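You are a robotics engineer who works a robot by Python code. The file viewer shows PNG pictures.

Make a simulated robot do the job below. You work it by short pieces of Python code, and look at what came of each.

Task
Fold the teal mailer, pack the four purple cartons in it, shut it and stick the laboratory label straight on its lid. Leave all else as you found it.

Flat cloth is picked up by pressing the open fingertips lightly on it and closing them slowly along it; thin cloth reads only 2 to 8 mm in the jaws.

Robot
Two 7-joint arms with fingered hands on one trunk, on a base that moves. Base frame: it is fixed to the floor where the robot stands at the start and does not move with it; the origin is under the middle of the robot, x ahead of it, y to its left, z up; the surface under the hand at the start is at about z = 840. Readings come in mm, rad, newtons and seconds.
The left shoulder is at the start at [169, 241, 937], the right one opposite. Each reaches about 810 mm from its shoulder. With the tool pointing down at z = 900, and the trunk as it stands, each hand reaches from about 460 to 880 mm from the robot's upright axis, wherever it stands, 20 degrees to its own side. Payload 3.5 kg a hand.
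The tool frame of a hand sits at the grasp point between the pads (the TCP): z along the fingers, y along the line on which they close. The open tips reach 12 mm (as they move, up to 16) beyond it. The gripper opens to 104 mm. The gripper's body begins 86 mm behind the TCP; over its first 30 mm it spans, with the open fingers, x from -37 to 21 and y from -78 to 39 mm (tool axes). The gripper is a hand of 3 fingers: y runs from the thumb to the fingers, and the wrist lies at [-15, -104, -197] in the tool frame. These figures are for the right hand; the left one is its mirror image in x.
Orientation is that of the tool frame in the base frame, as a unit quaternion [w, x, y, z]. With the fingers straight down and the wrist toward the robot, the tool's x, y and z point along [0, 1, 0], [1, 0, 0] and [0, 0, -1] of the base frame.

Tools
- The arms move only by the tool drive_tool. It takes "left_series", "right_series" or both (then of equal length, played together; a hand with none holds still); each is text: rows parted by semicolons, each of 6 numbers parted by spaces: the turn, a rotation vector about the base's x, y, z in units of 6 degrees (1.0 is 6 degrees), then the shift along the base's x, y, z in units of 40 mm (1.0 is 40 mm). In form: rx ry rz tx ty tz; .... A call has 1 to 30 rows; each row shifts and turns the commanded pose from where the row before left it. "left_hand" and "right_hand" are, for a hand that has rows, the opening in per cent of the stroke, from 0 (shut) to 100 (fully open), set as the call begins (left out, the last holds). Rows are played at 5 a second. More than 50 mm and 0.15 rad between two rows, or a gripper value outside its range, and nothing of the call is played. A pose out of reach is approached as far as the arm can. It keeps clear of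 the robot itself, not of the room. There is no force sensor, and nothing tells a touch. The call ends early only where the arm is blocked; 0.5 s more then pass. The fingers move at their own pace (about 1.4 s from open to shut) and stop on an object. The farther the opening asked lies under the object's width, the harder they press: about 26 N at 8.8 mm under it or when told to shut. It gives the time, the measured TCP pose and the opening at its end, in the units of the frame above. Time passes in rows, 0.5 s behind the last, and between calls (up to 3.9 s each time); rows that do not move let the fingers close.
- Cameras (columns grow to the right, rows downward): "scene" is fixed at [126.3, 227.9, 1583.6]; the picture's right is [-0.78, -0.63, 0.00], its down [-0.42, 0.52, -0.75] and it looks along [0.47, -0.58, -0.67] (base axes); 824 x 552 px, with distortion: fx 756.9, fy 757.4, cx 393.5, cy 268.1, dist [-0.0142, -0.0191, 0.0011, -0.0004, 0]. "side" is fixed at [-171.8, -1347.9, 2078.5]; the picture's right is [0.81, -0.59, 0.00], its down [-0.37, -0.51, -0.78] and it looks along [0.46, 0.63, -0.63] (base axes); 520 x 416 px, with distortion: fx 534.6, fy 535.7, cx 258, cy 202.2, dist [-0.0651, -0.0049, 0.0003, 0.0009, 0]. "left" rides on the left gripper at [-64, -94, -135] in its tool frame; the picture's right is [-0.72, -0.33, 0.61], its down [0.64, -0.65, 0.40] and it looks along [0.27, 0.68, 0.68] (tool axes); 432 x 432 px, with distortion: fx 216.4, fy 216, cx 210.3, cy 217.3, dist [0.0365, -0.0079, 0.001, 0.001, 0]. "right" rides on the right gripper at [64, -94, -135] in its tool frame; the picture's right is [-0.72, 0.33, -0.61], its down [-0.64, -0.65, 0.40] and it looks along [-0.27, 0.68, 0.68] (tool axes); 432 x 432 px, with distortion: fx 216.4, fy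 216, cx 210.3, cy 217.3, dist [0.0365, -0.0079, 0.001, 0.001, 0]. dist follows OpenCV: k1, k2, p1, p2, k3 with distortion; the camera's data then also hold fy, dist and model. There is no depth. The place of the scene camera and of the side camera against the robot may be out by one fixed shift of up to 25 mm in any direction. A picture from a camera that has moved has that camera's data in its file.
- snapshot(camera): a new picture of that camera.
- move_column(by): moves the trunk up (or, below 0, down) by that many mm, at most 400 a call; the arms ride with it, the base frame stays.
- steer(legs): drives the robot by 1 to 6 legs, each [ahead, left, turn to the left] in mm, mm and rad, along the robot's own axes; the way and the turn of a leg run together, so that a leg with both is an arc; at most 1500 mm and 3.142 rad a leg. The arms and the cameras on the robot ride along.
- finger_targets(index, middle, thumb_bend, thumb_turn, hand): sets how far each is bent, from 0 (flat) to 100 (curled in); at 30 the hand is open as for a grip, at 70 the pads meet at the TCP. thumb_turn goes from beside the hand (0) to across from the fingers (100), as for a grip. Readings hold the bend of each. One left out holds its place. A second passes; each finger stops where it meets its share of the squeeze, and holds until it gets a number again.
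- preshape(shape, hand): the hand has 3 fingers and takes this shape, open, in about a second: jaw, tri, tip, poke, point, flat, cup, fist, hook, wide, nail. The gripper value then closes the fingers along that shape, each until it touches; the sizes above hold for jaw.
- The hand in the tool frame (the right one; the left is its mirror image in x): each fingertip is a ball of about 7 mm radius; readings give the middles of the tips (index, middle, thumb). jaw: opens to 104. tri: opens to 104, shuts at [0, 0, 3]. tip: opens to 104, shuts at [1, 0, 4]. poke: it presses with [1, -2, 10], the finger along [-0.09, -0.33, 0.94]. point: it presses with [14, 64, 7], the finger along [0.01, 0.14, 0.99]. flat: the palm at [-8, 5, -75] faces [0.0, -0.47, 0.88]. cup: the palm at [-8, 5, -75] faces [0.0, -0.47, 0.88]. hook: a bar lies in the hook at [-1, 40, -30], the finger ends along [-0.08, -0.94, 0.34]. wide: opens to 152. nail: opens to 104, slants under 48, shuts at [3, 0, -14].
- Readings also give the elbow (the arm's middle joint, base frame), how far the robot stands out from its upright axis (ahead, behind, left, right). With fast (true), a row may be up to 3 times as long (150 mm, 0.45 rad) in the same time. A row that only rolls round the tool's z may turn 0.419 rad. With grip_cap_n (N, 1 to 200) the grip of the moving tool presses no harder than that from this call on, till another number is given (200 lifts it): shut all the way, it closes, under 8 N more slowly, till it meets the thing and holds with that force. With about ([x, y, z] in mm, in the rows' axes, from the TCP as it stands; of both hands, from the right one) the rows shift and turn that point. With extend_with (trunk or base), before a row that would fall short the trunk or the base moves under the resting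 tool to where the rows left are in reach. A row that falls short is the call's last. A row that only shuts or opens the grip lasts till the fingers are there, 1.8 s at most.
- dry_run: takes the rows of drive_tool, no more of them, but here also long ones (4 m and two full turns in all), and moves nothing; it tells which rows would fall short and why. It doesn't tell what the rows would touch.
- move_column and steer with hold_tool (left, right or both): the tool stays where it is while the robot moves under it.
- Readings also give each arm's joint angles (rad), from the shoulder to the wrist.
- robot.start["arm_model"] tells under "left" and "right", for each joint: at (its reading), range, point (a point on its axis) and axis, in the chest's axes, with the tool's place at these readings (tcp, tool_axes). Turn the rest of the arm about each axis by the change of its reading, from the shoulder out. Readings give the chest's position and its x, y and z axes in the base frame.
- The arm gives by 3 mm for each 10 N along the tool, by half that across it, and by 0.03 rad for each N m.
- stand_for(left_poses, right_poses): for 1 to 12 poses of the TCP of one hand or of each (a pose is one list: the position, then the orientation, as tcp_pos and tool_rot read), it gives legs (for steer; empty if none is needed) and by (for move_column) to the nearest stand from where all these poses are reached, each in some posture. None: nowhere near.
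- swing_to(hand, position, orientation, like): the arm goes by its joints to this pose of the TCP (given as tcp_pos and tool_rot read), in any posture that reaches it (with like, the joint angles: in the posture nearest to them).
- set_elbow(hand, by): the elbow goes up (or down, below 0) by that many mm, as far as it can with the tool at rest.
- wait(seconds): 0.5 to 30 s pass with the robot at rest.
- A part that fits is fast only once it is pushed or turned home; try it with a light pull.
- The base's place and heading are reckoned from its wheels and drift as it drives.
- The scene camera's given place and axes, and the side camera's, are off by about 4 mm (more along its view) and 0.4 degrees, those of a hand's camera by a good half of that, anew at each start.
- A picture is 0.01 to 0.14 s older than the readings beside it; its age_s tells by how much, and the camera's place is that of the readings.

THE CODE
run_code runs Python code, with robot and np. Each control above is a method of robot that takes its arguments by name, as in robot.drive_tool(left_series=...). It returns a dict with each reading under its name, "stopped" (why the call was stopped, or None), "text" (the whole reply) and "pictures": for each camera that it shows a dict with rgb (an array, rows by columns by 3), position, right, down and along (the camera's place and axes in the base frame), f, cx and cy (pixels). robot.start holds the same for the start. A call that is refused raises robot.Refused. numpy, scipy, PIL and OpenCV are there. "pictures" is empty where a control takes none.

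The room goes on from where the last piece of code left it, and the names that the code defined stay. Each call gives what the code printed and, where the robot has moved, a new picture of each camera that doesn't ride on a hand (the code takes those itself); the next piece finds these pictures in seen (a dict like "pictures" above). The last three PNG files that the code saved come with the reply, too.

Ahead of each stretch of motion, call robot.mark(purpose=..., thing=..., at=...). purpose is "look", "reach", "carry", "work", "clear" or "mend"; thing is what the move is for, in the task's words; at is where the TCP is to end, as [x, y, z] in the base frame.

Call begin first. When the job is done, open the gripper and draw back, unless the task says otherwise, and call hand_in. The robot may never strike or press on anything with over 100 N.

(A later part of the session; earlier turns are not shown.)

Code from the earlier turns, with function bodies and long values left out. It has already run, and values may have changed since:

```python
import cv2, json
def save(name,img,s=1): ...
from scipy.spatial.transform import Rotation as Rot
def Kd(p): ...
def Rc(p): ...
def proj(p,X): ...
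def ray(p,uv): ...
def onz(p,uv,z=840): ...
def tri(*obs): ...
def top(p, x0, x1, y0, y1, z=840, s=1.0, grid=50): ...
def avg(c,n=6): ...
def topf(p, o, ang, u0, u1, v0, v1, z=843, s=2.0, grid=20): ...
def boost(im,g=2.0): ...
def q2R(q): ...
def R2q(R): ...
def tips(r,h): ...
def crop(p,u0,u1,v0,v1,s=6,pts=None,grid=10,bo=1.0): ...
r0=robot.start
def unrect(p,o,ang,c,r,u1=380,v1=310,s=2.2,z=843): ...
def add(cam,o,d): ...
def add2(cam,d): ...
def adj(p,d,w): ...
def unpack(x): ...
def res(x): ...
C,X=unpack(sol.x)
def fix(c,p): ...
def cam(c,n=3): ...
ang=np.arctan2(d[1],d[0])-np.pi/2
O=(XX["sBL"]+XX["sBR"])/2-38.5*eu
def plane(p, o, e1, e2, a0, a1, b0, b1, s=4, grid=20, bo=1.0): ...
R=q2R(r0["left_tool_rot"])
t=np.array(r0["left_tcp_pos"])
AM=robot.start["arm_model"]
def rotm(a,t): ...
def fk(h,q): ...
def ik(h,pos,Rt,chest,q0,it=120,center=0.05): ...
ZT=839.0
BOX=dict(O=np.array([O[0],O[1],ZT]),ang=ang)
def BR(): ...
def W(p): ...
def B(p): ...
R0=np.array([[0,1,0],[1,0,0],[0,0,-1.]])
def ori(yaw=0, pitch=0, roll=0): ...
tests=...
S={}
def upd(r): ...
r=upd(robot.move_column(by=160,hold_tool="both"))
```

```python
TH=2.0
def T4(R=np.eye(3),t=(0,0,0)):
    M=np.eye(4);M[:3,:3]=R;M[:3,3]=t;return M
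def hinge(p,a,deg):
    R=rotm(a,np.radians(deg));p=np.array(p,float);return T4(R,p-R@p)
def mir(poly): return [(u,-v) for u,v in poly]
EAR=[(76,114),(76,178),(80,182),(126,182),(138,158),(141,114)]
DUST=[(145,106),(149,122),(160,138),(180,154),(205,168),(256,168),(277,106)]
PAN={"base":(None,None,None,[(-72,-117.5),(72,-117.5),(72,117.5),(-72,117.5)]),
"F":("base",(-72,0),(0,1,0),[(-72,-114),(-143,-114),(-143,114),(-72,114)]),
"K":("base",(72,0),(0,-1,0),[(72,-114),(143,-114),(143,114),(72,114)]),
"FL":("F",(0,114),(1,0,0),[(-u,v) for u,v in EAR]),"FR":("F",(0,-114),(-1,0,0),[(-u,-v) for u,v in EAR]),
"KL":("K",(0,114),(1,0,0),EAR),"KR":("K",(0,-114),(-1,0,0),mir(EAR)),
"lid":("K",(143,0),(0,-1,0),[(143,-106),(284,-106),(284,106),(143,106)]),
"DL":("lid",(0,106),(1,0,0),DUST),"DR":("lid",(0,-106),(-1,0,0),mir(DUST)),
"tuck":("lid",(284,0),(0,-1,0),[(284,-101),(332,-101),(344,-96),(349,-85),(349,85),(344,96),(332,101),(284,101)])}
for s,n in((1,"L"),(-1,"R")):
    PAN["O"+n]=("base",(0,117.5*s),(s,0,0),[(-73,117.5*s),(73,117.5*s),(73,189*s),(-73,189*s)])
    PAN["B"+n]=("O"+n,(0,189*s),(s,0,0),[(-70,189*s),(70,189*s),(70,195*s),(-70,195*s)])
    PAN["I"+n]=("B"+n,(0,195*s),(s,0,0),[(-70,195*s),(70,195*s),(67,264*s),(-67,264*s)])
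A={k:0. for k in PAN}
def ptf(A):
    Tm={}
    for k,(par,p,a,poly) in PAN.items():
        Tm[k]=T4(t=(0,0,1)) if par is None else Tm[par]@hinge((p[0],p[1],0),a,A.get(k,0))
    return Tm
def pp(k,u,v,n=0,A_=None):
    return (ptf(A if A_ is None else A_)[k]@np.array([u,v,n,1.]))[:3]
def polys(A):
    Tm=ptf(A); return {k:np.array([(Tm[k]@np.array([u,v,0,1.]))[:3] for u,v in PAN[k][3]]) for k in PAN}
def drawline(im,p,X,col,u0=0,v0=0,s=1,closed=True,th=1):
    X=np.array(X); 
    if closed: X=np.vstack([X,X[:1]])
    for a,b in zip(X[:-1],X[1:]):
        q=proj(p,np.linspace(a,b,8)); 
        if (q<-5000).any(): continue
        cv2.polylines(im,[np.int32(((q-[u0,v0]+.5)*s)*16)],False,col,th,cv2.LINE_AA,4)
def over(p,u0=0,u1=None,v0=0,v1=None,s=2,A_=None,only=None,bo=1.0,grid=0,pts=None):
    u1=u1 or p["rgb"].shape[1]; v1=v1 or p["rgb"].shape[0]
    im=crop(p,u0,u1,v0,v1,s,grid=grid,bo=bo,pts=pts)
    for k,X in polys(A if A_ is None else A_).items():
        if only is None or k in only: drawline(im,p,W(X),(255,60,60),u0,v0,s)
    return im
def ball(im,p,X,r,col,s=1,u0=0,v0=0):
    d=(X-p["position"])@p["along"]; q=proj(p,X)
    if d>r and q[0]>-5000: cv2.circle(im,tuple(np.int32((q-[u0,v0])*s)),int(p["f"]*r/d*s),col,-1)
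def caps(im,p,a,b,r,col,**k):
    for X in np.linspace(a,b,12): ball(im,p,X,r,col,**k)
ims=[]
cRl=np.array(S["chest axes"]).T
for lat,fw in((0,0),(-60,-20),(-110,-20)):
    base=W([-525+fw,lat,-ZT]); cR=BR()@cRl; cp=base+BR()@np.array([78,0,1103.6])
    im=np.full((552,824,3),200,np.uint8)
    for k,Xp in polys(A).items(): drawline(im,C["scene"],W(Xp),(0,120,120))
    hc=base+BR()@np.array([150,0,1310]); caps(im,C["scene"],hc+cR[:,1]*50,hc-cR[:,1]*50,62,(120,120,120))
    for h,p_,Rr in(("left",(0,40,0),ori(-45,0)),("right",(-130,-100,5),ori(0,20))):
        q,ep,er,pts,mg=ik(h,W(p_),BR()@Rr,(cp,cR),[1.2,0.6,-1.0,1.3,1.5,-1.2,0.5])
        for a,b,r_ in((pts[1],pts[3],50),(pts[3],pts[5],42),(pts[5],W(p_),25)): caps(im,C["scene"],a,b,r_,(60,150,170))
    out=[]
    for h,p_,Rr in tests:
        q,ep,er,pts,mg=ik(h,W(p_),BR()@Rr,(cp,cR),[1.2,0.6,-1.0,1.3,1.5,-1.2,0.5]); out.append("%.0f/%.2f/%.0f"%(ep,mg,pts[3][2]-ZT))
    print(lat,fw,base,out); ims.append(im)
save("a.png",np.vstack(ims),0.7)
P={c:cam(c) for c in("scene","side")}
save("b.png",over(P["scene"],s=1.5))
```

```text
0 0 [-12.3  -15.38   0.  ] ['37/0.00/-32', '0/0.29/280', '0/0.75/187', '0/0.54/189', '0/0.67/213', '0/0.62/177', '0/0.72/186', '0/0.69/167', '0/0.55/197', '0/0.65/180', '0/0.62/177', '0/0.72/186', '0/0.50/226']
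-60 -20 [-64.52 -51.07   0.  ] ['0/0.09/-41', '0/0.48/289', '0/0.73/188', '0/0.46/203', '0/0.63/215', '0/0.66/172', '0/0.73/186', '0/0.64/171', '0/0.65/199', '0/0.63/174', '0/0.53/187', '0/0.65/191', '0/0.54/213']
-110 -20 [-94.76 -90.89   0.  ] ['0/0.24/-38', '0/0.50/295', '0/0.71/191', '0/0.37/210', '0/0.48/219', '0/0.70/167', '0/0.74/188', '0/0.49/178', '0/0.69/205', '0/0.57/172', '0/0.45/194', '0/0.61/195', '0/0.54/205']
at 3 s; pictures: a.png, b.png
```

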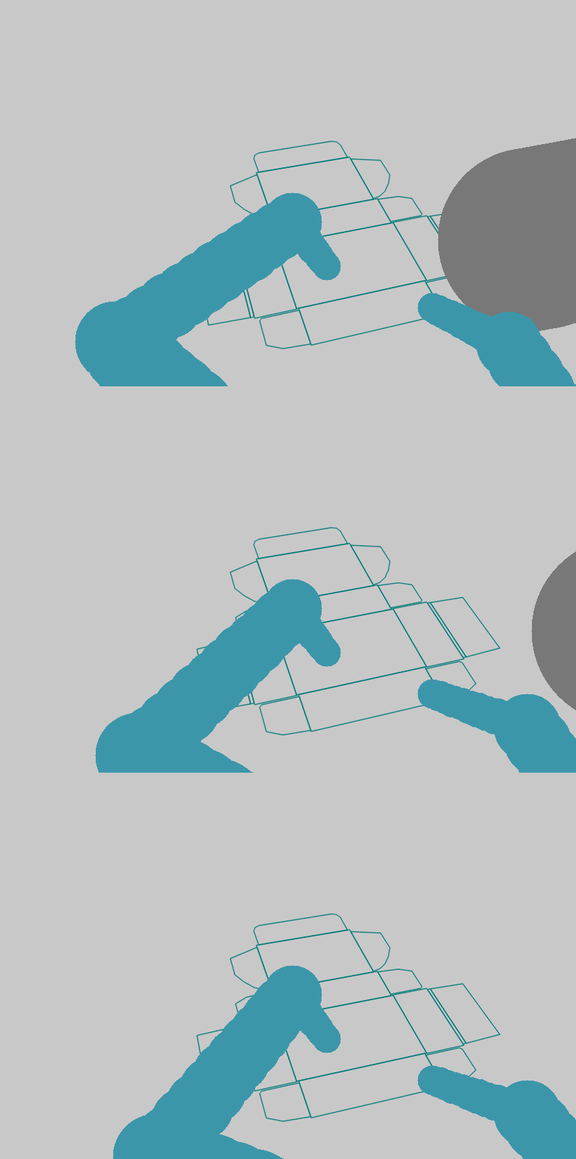

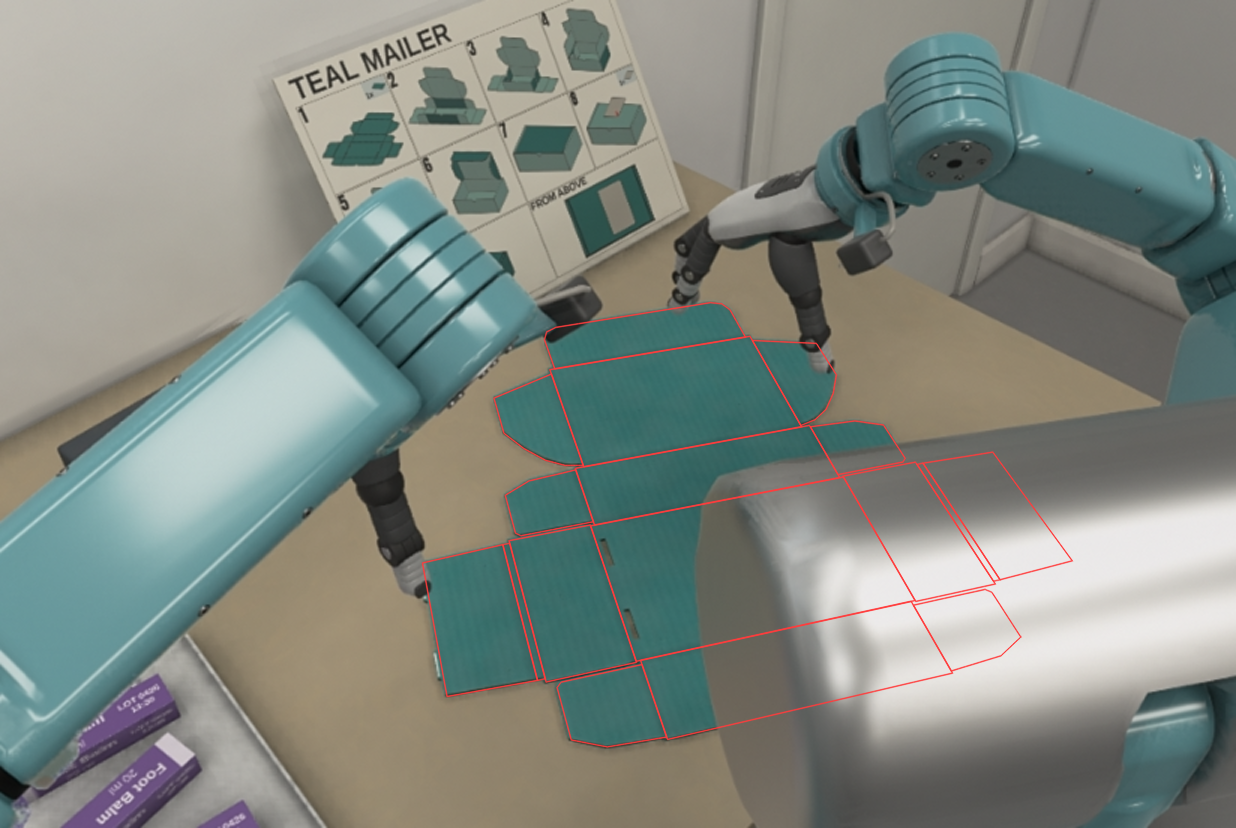

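```python
robot.mark(purpose="reach",thing="teal mailer",at=[406,-333,900])
r=upd(robot.steer(legs=[[-36,-63,-0.647]]))
print(r["text"])
```

```text
t: 5.3
left_tcp_pos: [324.2, -332.0, 1135.2]
left_tool_rot: [0.0, 0.897, 0.443, 0.0]
left_opening: 103.5
left_shape: jaw
left_bend: [30.0, 30.0, 30.0, 97.0]
left_fingertips: [[-5.5, 58.2, 3.2], [11.4, 58.2, 4.6], [0.5, -58.9, 1.8]]
left_joint angles: [2.382, 0.257, -1.415, 1.731, 1.534, -1.719, 1.468]
left_elbow: [400.2, -30.7, 1268.8]
right_tcp_pos: [81.6, -587.4, 1066.2]
right_tool_rot: [0.001, 0.897, 0.442, 0.0]
right_opening: 103.5
right_shape: jaw
right_bend: [30.0, 30.0, 30.0, 97.0]
right_fingertips: [[6.5, 58.5, 2.7], [-11.3, 58.3, 3.3], [0.0, -58.7, 2.2]]
right_joint angles: [2.461, 1.45, -1.616, 2.227, 1.555, -1.548, 0.777]
right_elbow: [-259.4, -564.8, 1135.7]
trunk travel left (down, up): [-197.0, 557.0]
robot x, y, heading: [-55.7, -45.4, -0.656]
stands out: [549.0, 240.0, 346.0, 602.0]
chest position: [12.3, -95.1, 1103.3]
chest axes: [[0.7725, -0.5941, -0.2243], [0.6096, 0.7927, -0.0002], [0.1779, -0.1366, 0.9745]]
at 5 s; pictures: scene, side
```

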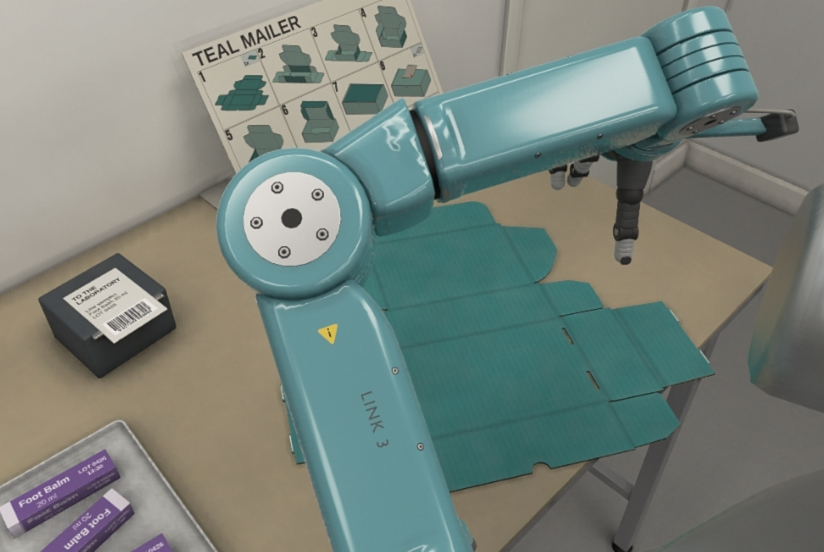

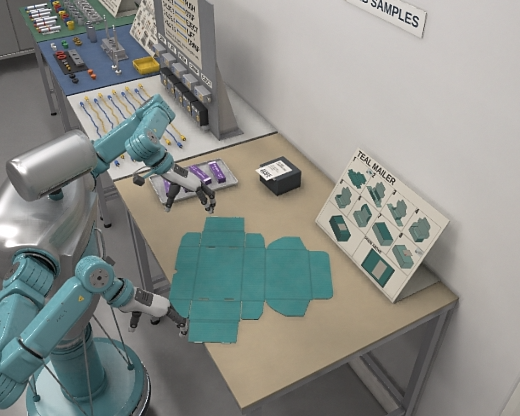

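```python
def look(n=3,cs=("scene","side","left","right")):
    for c in cs: P[c]=cam(c,n)
look()
P1=dict(P)
T1=np.vstack([tips(S,"left"),tips(S,"right")])
save("a.png",over(P["left"],s=3))
save("b.png",over(P["right"],s=3))
save("c.png",over(P["scene"],480,760,130,500,s=3.5,pts=T1))
```

```text
at 5 s; pictures: a.png, b.png, c.png
```

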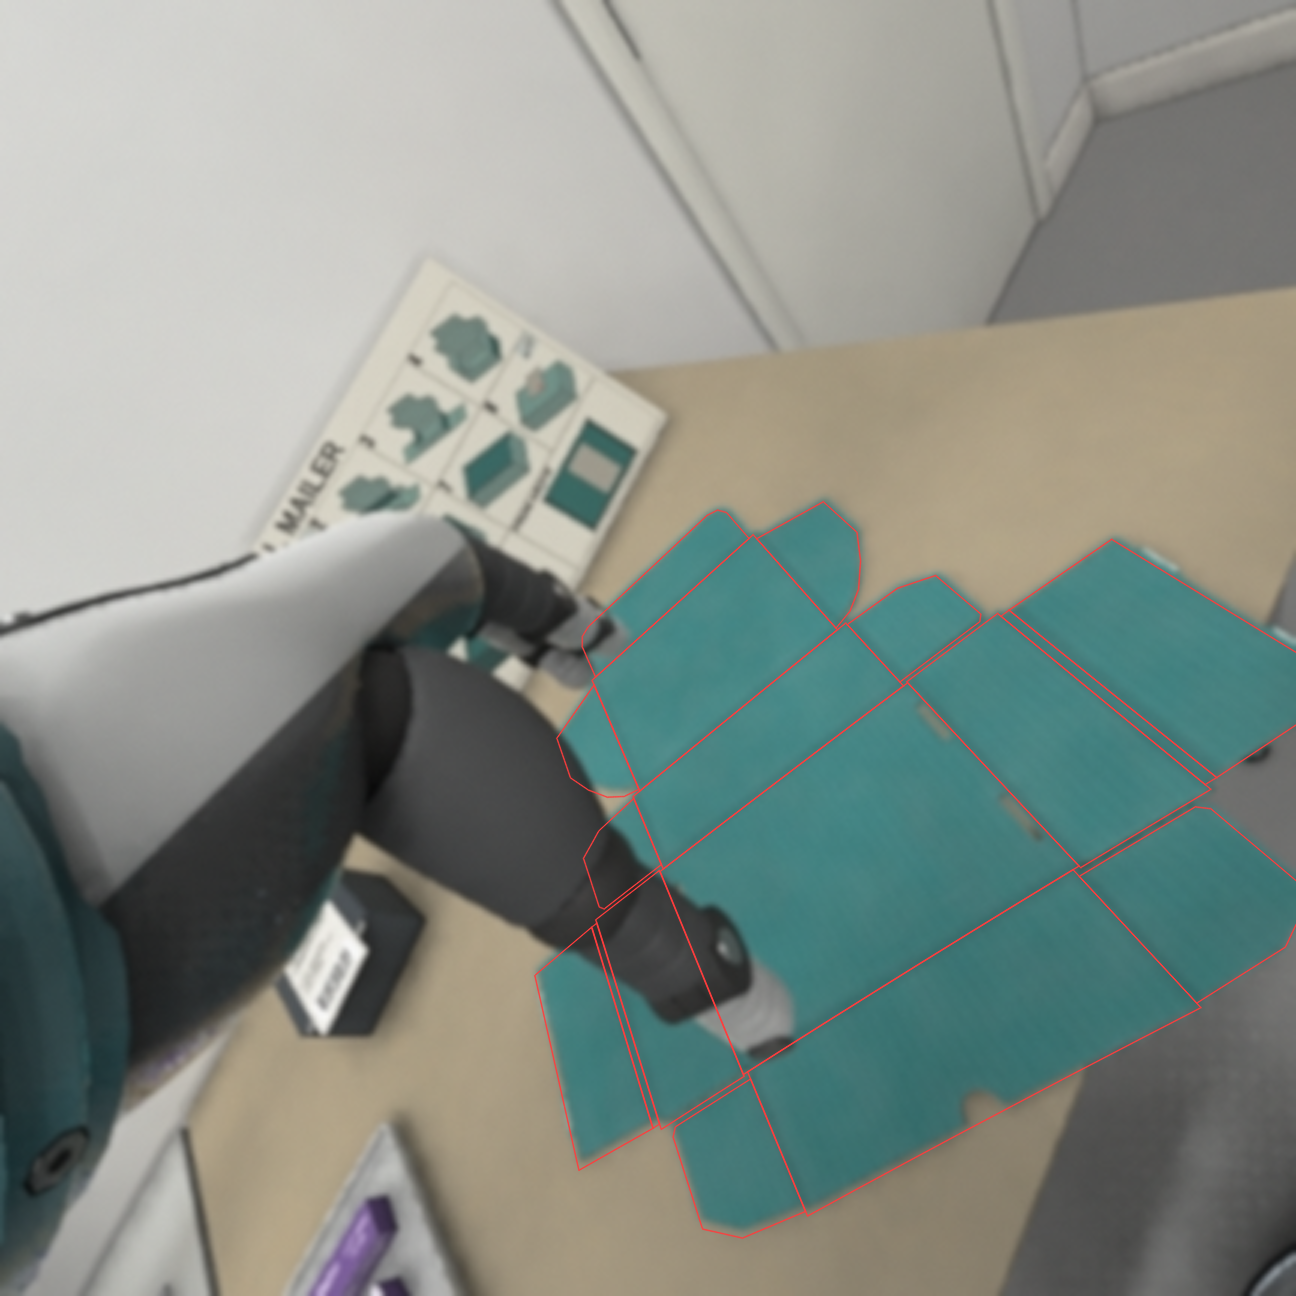

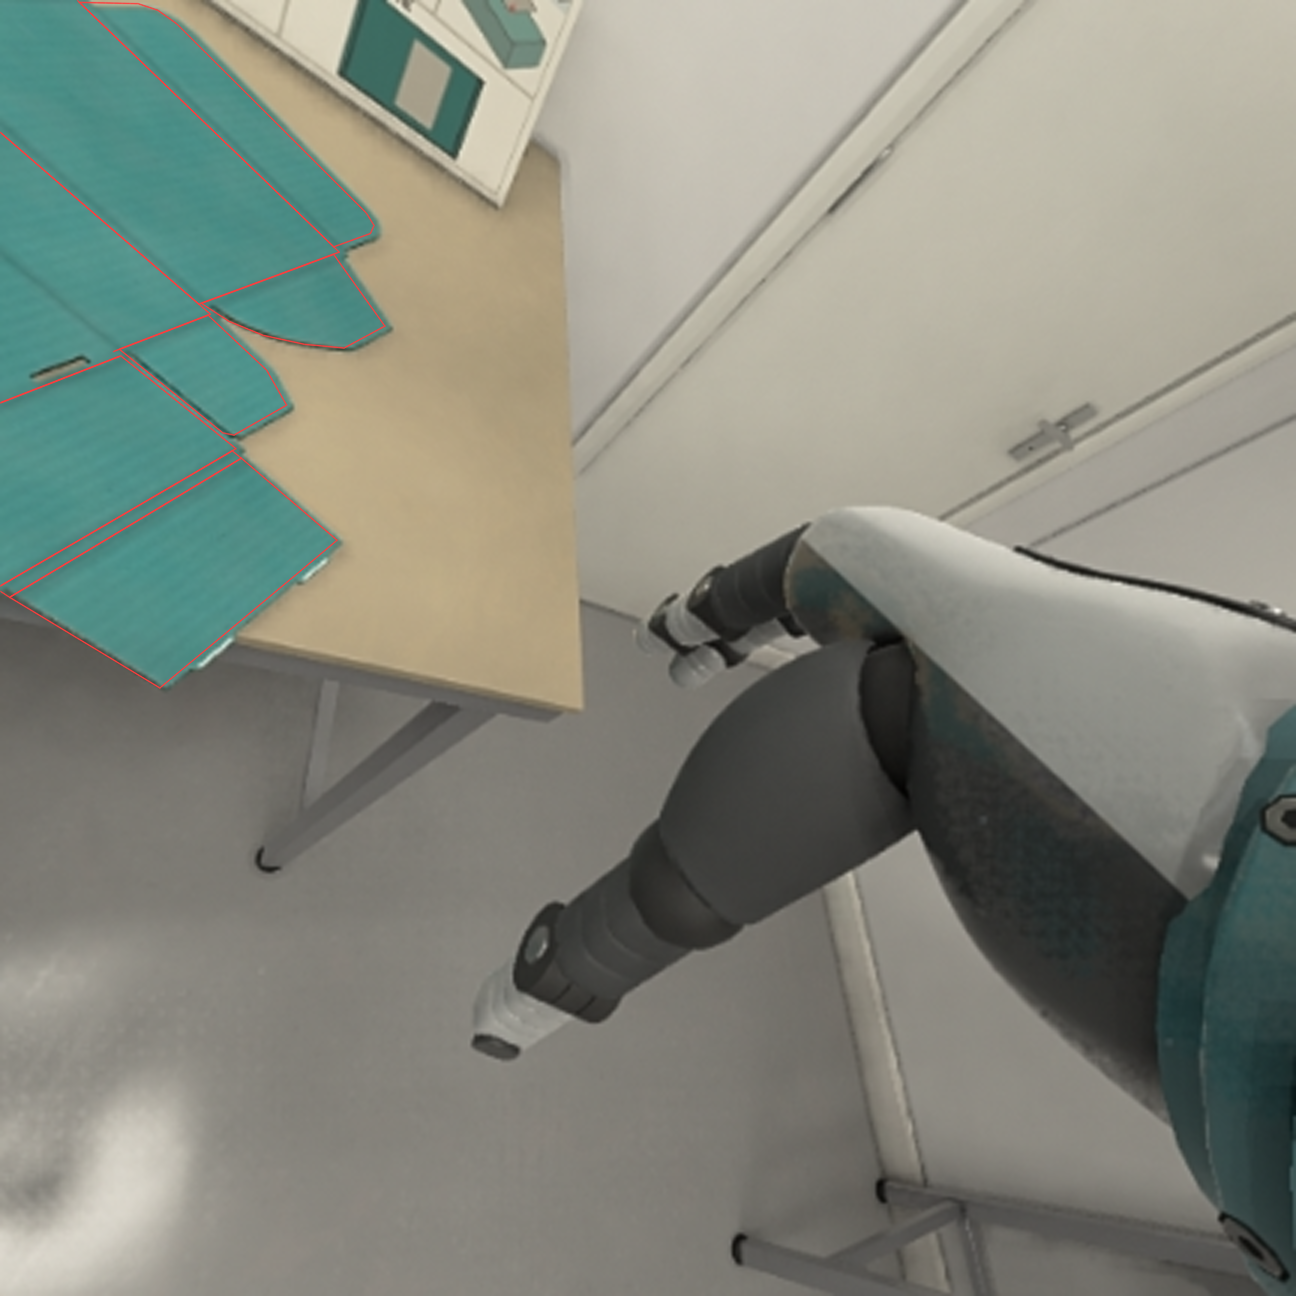

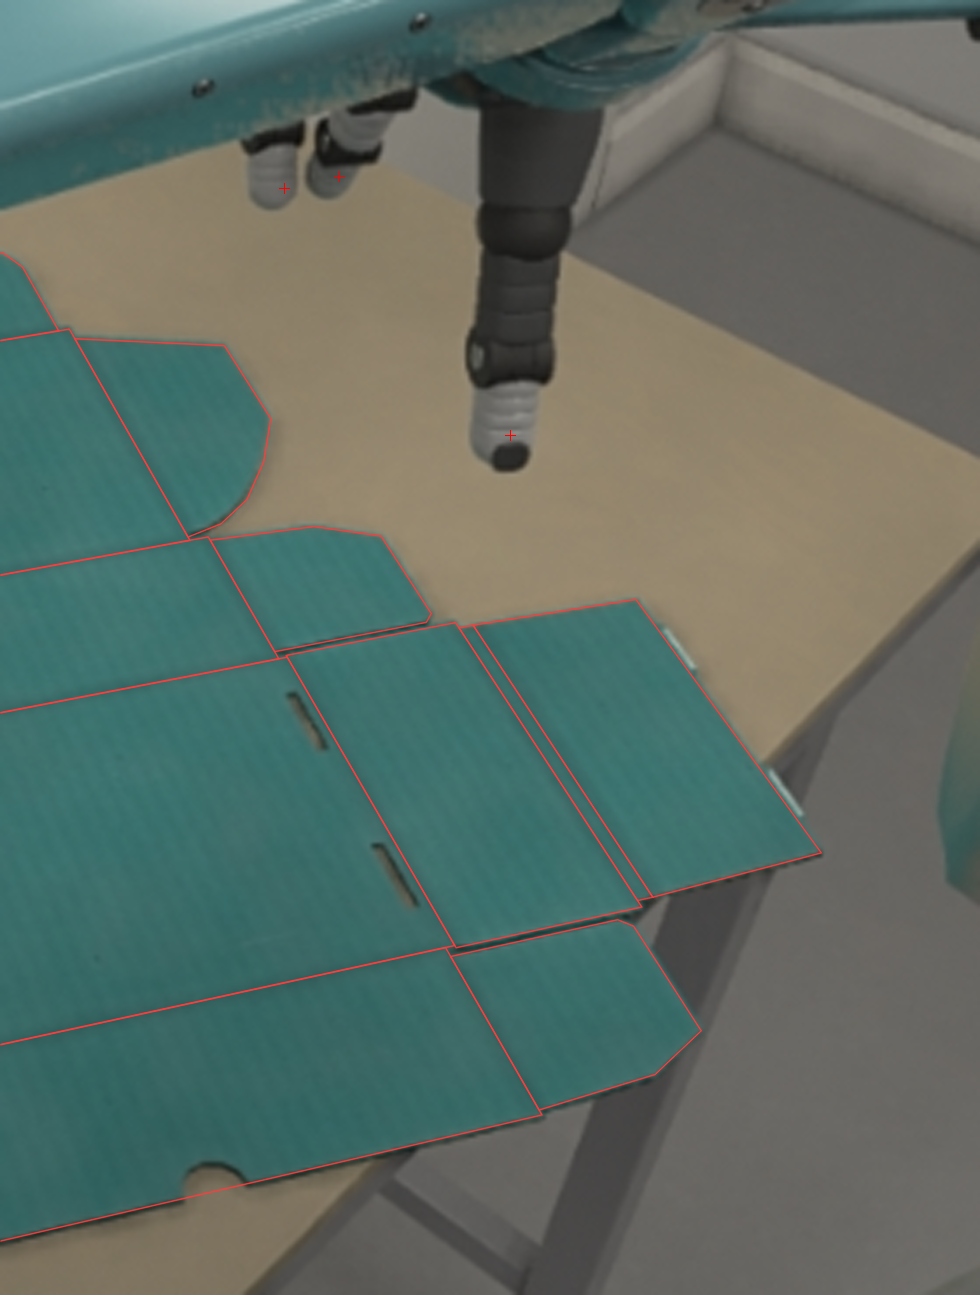

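```python
CMD={}
def meas(h): return np.array(S[h+"_tcp_pos"],float),q2R(S[h+"_tool_rot"])
def sync(*hs):
    for h in hs or("left","right"): CMD[h]=meas(h)
sync()
def BP(p,R): return (W(p),BR()@R)          # box pose -> base pose
def at(pt,R,off): # pose with tool point off at box point pt
    return BP(np.array(pt,float)-R@np.array(off,float),R)
def inter(a,b,f):
    return (a[0]+(b[0]-a[0])*f,Rot.from_rotvec(Rot.from_matrix(b[1]@a[1].T).as_rotvec()*f).as_matrix()@a[1])
def seg(a,b,mm=35,rad=0.13,n=None):
    d=np.linalg.norm(b[0]-a[0]);t=np.linalg.norm(Rot.from_matrix(b[1]@a[1].T).as_rotvec())
    n=n or max(1,int(np.ceil(max(d/mm,t/rad)-1e-6)))
    return [inter(a,b,(i+1)/n) for i in range(n)]
def path(h,wps,mm=35,rad=0.13,start=None):
    out=[];a=start or CMD[h]
    for w in wps:
        if len(w)==3: out+=seg(a,w[:2],w[2],rad)
        else: out+=seg(a,w,mm,rad)
        a=out[-1]
    return out
def curve(h,wps,mm=38,rad=0.13,start=None,n=None,r=0.5):
    # rounded path through the corners, evenly timed
    pts=[start or CMD[h]]+[w[:2] for w in wps]
    for k in range(3):
        q=[pts[0]]
        for i,(a,b) in enumerate(zip(pts[:-1],pts[1:])):
            if i>0: q.append(inter(a,b,r/2))
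            if i<len(pts)-2: q.append(inter(a,b,1-r/2))
        pts=q+[pts[-1]]
    c=[0]
    for a,b in zip(pts[:-1],pts[1:]):
        c.append(c[-1]+max(1e-6,np.linalg.norm(b[0]-a[0])/mm,np.linalg.norm(Rot.from_matrix(b[1]@a[1].T).as_rotvec())/rad))
    N=n or max(1,int(np.ceil(c[-1])));out=[]
    for i in range(N):
        s=c[-1]*(i+1)/N;j=min(np.searchsorted(c,s-1e-9)-1,len(pts)-2);out.append(inter(pts[j],pts[j+1],(s-c[j])/(c[j+1]-c[j])))
    return out
def rows(a,ps):
    o=[]
    for b in ps:
        w=np.degrees(Rot.from_matrix(b[1]@a[1].T).as_rotvec())/6;t=(b[0]-a[0])/40
        o.append(" ".join("%.4f"%x for x in np.r_[w,t]));a=b
    return "; ".join(o)
def args(L,R_):
    n=max(len(L or []),len(R_ or []));k={}
    for h,ps in(("left",L),("right",R_)):
        if ps: k[h+"_series"]=rows(CMD[h],ps+[ps[-1]]*(n-len(ps)))
    return k
def dry(L=None,R=None):
    r=robot.dry_run(**args(L,R)); print(r["text"]); return r
def rep(*hs):
    for h in hs or("left","right"):
        p,Rm=meas(h); e=(p-CMD[h][0])@BR(); w=np.degrees(Rot.from_matrix(Rm@CMD[h][1].T).as_rotvec())@BR()
        print(h,"tcp(box)",B(p),"err",e,"rot",w,"open",S[h+"_opening"],S[h+"_shape"],"bend",S[h+"_bend"],"\n   tips(box)",np.round(B(tips(S,h)),1).tolist(),"tips(tool)",S[h+"_fingertips"],"\n   q",S[h+"_joint angles"],"elbow",B(S[h+"_elbow"]))
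def go(L=None,R=None,lh=None,rh=None,quiet=False,**kw):
    k=args(L,R)
    if lh is not None:k["left_hand"]=lh
    if rh is not None:k["right_hand"]=rh
    r=upd(robot.drive_tool(**k,**kw))
    if L:CMD["left"]=L[-1]
    if R:CMD["right"]=R[-1]
    extra=[l for l in r["text"].split("\n") if not l.startswith(("t:","left_","right_","trunk","robot x","stands","chest"))]
    if not quiet or r["stopped"]: print("t",r["t"],extra); rep(*[h for h,x in(("left",L),("right",R)) if x])
    return r
def mark(p,thing,pose): robot.mark(purpose=p,thing=thing,at=[float(x) for x in pose[0]])
def chest(): return np.array(S["chest position"]),np.array(S["chest axes"]).T
def chk(h,ps,q=None):
    q=np.array(S[h+"_joint angles"] if q is None else q);o=[]
    for p in ps:
        q,ep,er,pts,mg=ik(h,p[0],p[1],chest(),q,it=60); o.append("%.0f/%.2f/el%.0f"%(ep,mg,pts[3][2]-ZT))
    print(h,o)
for uv in [(412+0,0)]: pass
e1=B(onz(P["scene"],(480+250/3.5,130+1280/3.5),839));e2=B(onz(P["scene"],(480+965/3.5,130+555/3.5),839));print("table edge",e1,e2)
L=curve("left",[BP((0,79,70),ori(-90))]); R=curve("right",[BP((-170,-125,60),ori(35,15))],n=len(L))
print(len(L)); dry(L,R)
chk("left",[BP((0,79,10),ori(-90)),BP((0,79,10),ori(-90,0,0))])
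chk("right",[BP((-125,-90,-15),ori(y,p)) for y in(20,35,50) for p in(10,20,30)])
```

```text
table edge [-175.85    1.91    0.  ] [  56.17 -406.76    0.  ]
13
right hand would fall short: row 5, 6, 7, 8, 9, 10, 11, 12, 13 (row 5: joint 4 at its end (1 is at the shoulder); short by 24.0 mm and 0.052 rad; the last pose is in reach with the trunk moved by 100.0 mm; with extend_with the robot looks for a place from which the rows are in reach)
left fingertips at the last pose, as now bent (base frame): [[414.0, -312.0, 907.0], [427.0, -323.0, 906.0], [490.0, -223.0, 908.0]]
right fingertips at the last pose, as now bent (base frame): [[251.0, -325.0, 911.0], [251.0, -342.0, 910.0], [137.0, -327.0, 882.0]]
left ['0/0.78/el183', '0/0.74/el174']
right ['0/0.08/el155', '0/0.03/el62', '0/0.03/el4', '0/0.08/el72', '0/0.03/el56', '0/0.03/el38', '0/0.14/el100', '0/0.10/el84', '0/0.10/el71']
at 5 s; pictures: scene, side
```

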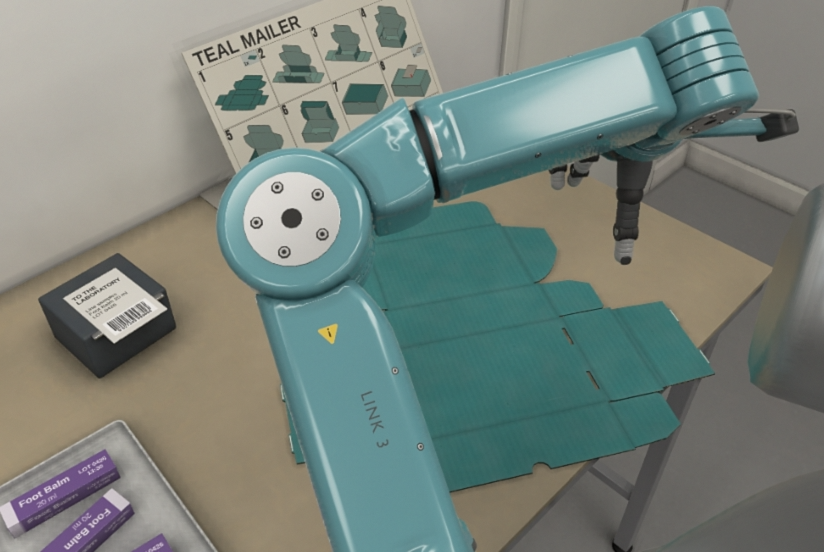

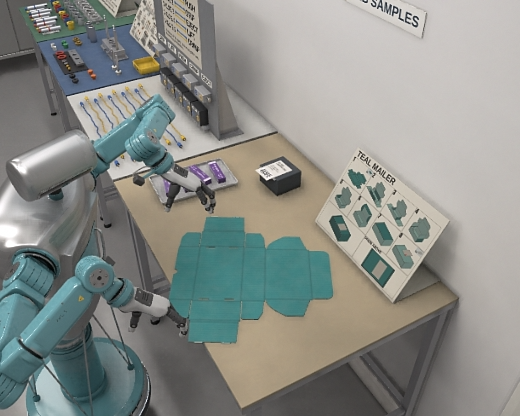

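```python
def sco(yaw,slant,roll=0):
    R=ori(yaw+180,-(90-slant)); d=np.array([np.cos(np.radians(yaw)),np.sin(np.radians(yaw)),0])
    return rotm(d,np.radians(roll))@R
def best(h,pose,n=8,seed=0,ch=None):
    rg=np.array(AM[h]["range"]);rs=np.random.RandomState(seed);o=[]
    for i in range(n):
        q0=np.array([1.5,0.7,-1.2,1.5,1.5,-1.2,0.5])+rs.randn(7)*[.4,.3,.5,.3,.8,.3,1.8]
        q,ep,er,pts,mg=ik(h,pose[0],pose[1],ch or chest(),np.clip(q0,rg[:,0],rg[:,1]),it=70)
        if ep<2 and er<0.02: o.append((round(mg,2),np.round(q,2).tolist(),round(pts[3][2]-ZT)))
    o.sort(reverse=True); return o[:1]
FT=np.array([-2.5,58.5,3.]); 
for nm,pt,Rr in [("front",(-135,-100,-8),sco(60,25)),("front2",(-40,-100,60),sco(70,25)),("ear",(112,-190,7),sco(80,25)),("ear in",(112,-100,10),sco(80,25)),("up",(85,-90,45),sco(90,20,-45)),("over",(55,-90,50),sco(100,20,-80)),("over+",(55,-90,50),sco(100,20,80)),("over0",(55,-90,50),sco(100,20,0)),("side",(-50,-255,-8),sco(80,25)),("side up",(0,-125,130),sco(90,25))]:
    print(nm,best("right",at(pt,Rr,FT)))
for nm,pt,Rr in [("Lside",(0,270,7),sco(-90,25)),("Lside",(0,125,130),sco(-90,25)),("Lear",(112,190,7),sco(-80,25))]:
    print(nm,best("left",at(pt,Rr,FT*[-1,1,1])))
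print(best("right",BP((0,-120,40),ori(90))),best("left",BP((0,79,10),ori(-90))))
```

```text
front [(np.float64(0.09), [1.86, 0.71, -1.79, 2.42, 1.13, -1.04, -2.37], 269)]
front2 [(np.float64(0.51), [2.08, 0.68, -1.8, 2.0, -1.42, 0.95, 0.07], 325)]
ear [(np.float64(0.79), [1.75, 0.56, -1.56, 1.14, -1.23, 1.22, -0.89], 247)]
ear in [(np.float64(0.76), [1.77, 0.36, -1.58, 1.09, -1.26, 1.17, -0.75], 251)]
up [(np.float64(0.55), [0.86, 0.38, -0.58, 1.96, 0.7, -1.28, 2.16], 43)]
over [(np.float64(0.47), [1.6, 0.82, -2.01, 2.04, -0.8, -0.62, -2.49], 205)]
over+ []
over0 [(np.float64(0.6), [1.68, 0.43, -1.32, 1.21, 1.88, -1.4, 2.15], 234)]
side [(np.float64(0.53), [1.64, 1.13, -1.5, 1.98, -1.38, 1.12, -0.63], 238)]
side up [(np.float64(0.69), [2.01, 0.65, -1.54, 1.62, -1.12, 1.31, -0.6], 315)]
Lside [(np.float64(0.62), [1.69, 1.14, -1.5, 1.49, -1.15, 1.39, -1.26], 246)]
Lside [(np.float64(0.59), [2.0, 0.89, -1.52, 1.64, -1.08, 1.42, -0.79], 304)]
Lear [(np.float64(0.7), [1.74, 0.73, -1.54, 1.08, -1.17, 1.31, -1.1], 247)]
[(np.float64(0.77), [1.52, 0.55, -1.22, 1.52, 1.72, -1.24, -0.69], 194)] [(np.float64(0.78), [1.44, 0.69, -1.21, 1.55, 1.76, -1.23, -0.83], 182)]
at 5 s; pictures: none, as the robot has not moved
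```

```python
L=curve("left",[BP((0,79,55),ori(-90))]); R=curve("right",[BP((-120,-230,130),ori(40,5)),BP((-135,-115,45),ori(58,12))],n=len(L))
d=dry(L,R)
if "short" not in d["text"]:
    mark("reach","teal mailer: base and front wall",R[-1])
    upd(robot.preshape(shape="nail",hand="right")); print(S["right_fingertips"],S["right_opening"],S["right_bend"])
    go(L,R,rh=42)
    look()
    save("a.png",over(P["right"],s=3,pts=tips(S,"right")))
    save("b.png",over(P["left"],s=3,pts=tips(S,"left")))
    save("c.png",over(P["scene"],330,800,230,552,s=3,pts=np.vstack([tips(S,"right"),tips(S,"left")])))
```

```text
every row is in reach
left fingertips at the last pose, as now bent (base frame): [[414.0, -312.0, 892.0], [427.0, -323.0, 891.0], [490.0, -223.0, 893.0]]
right fingertips at the last pose, as now bent (base frame): [[280.0, -316.0, 893.0], [287.0, -331.0, 892.0], [175.0, -362.0, 870.0]]
[[0.0, 58.1, 1.7], [-8.8, -3.2, -46.2], [0.0, -58.7, 2.2]] 97.6 [31.0, 92.0, 30.0, 97.0]
t 9.6 ["left joints allow a turn about the tool's z of: [2.269, -3.84]", "right joints allow a turn about the tool's z of: [0.175, -0.349]"]
left tcp(box) [-0.41 77.44 54.9 ] err [-0.41 -1.56 -0.1 ] rot [-0.22 -0.07 -0.23] open 103.5 jaw bend [30.0, 30.0, 30.0, 97.0] 
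   tips(box) [[-6.1, 19.2, 51.9], [10.8, 19.2, 50.5], [0.3, 136.3, 52.9]] tips(tool) [[-5.5, 58.2, 3.2], [11.4, 58.2, 4.6], [0.5, -58.9, 1.8]] 
   q [1.616, 0.719, -1.333, 1.557, 1.892, -1.218, -0.813] elbow [-194.    365.89  223.7 ]
right tcp(box) [-136.92 -113.51   44.3 ] err [-1.92  1.49 -0.7 ] rot [-0.02  0.27  0.04] open 43.6 nail bend [62.0, 93.0, 40.0, 100.0] 
   tips(box) [[-123.7, -91.3, 63.6], [-136.2, -130.0, 90.1], [-155.0, -140.4, 53.0]] tips(tool) [[0.6, 29.3, -13.6], [-9.2, -3.9, -47.7], [1.2, -29.9, -15.2]] 
   q [1.841, 0.925, -1.819, 2.457, 0.827, -0.728, 0.831] elbow [-237.61 -519.61  262.7 ]
at 10 s; pictures: scene, side, a.png, b.png, c.png
```

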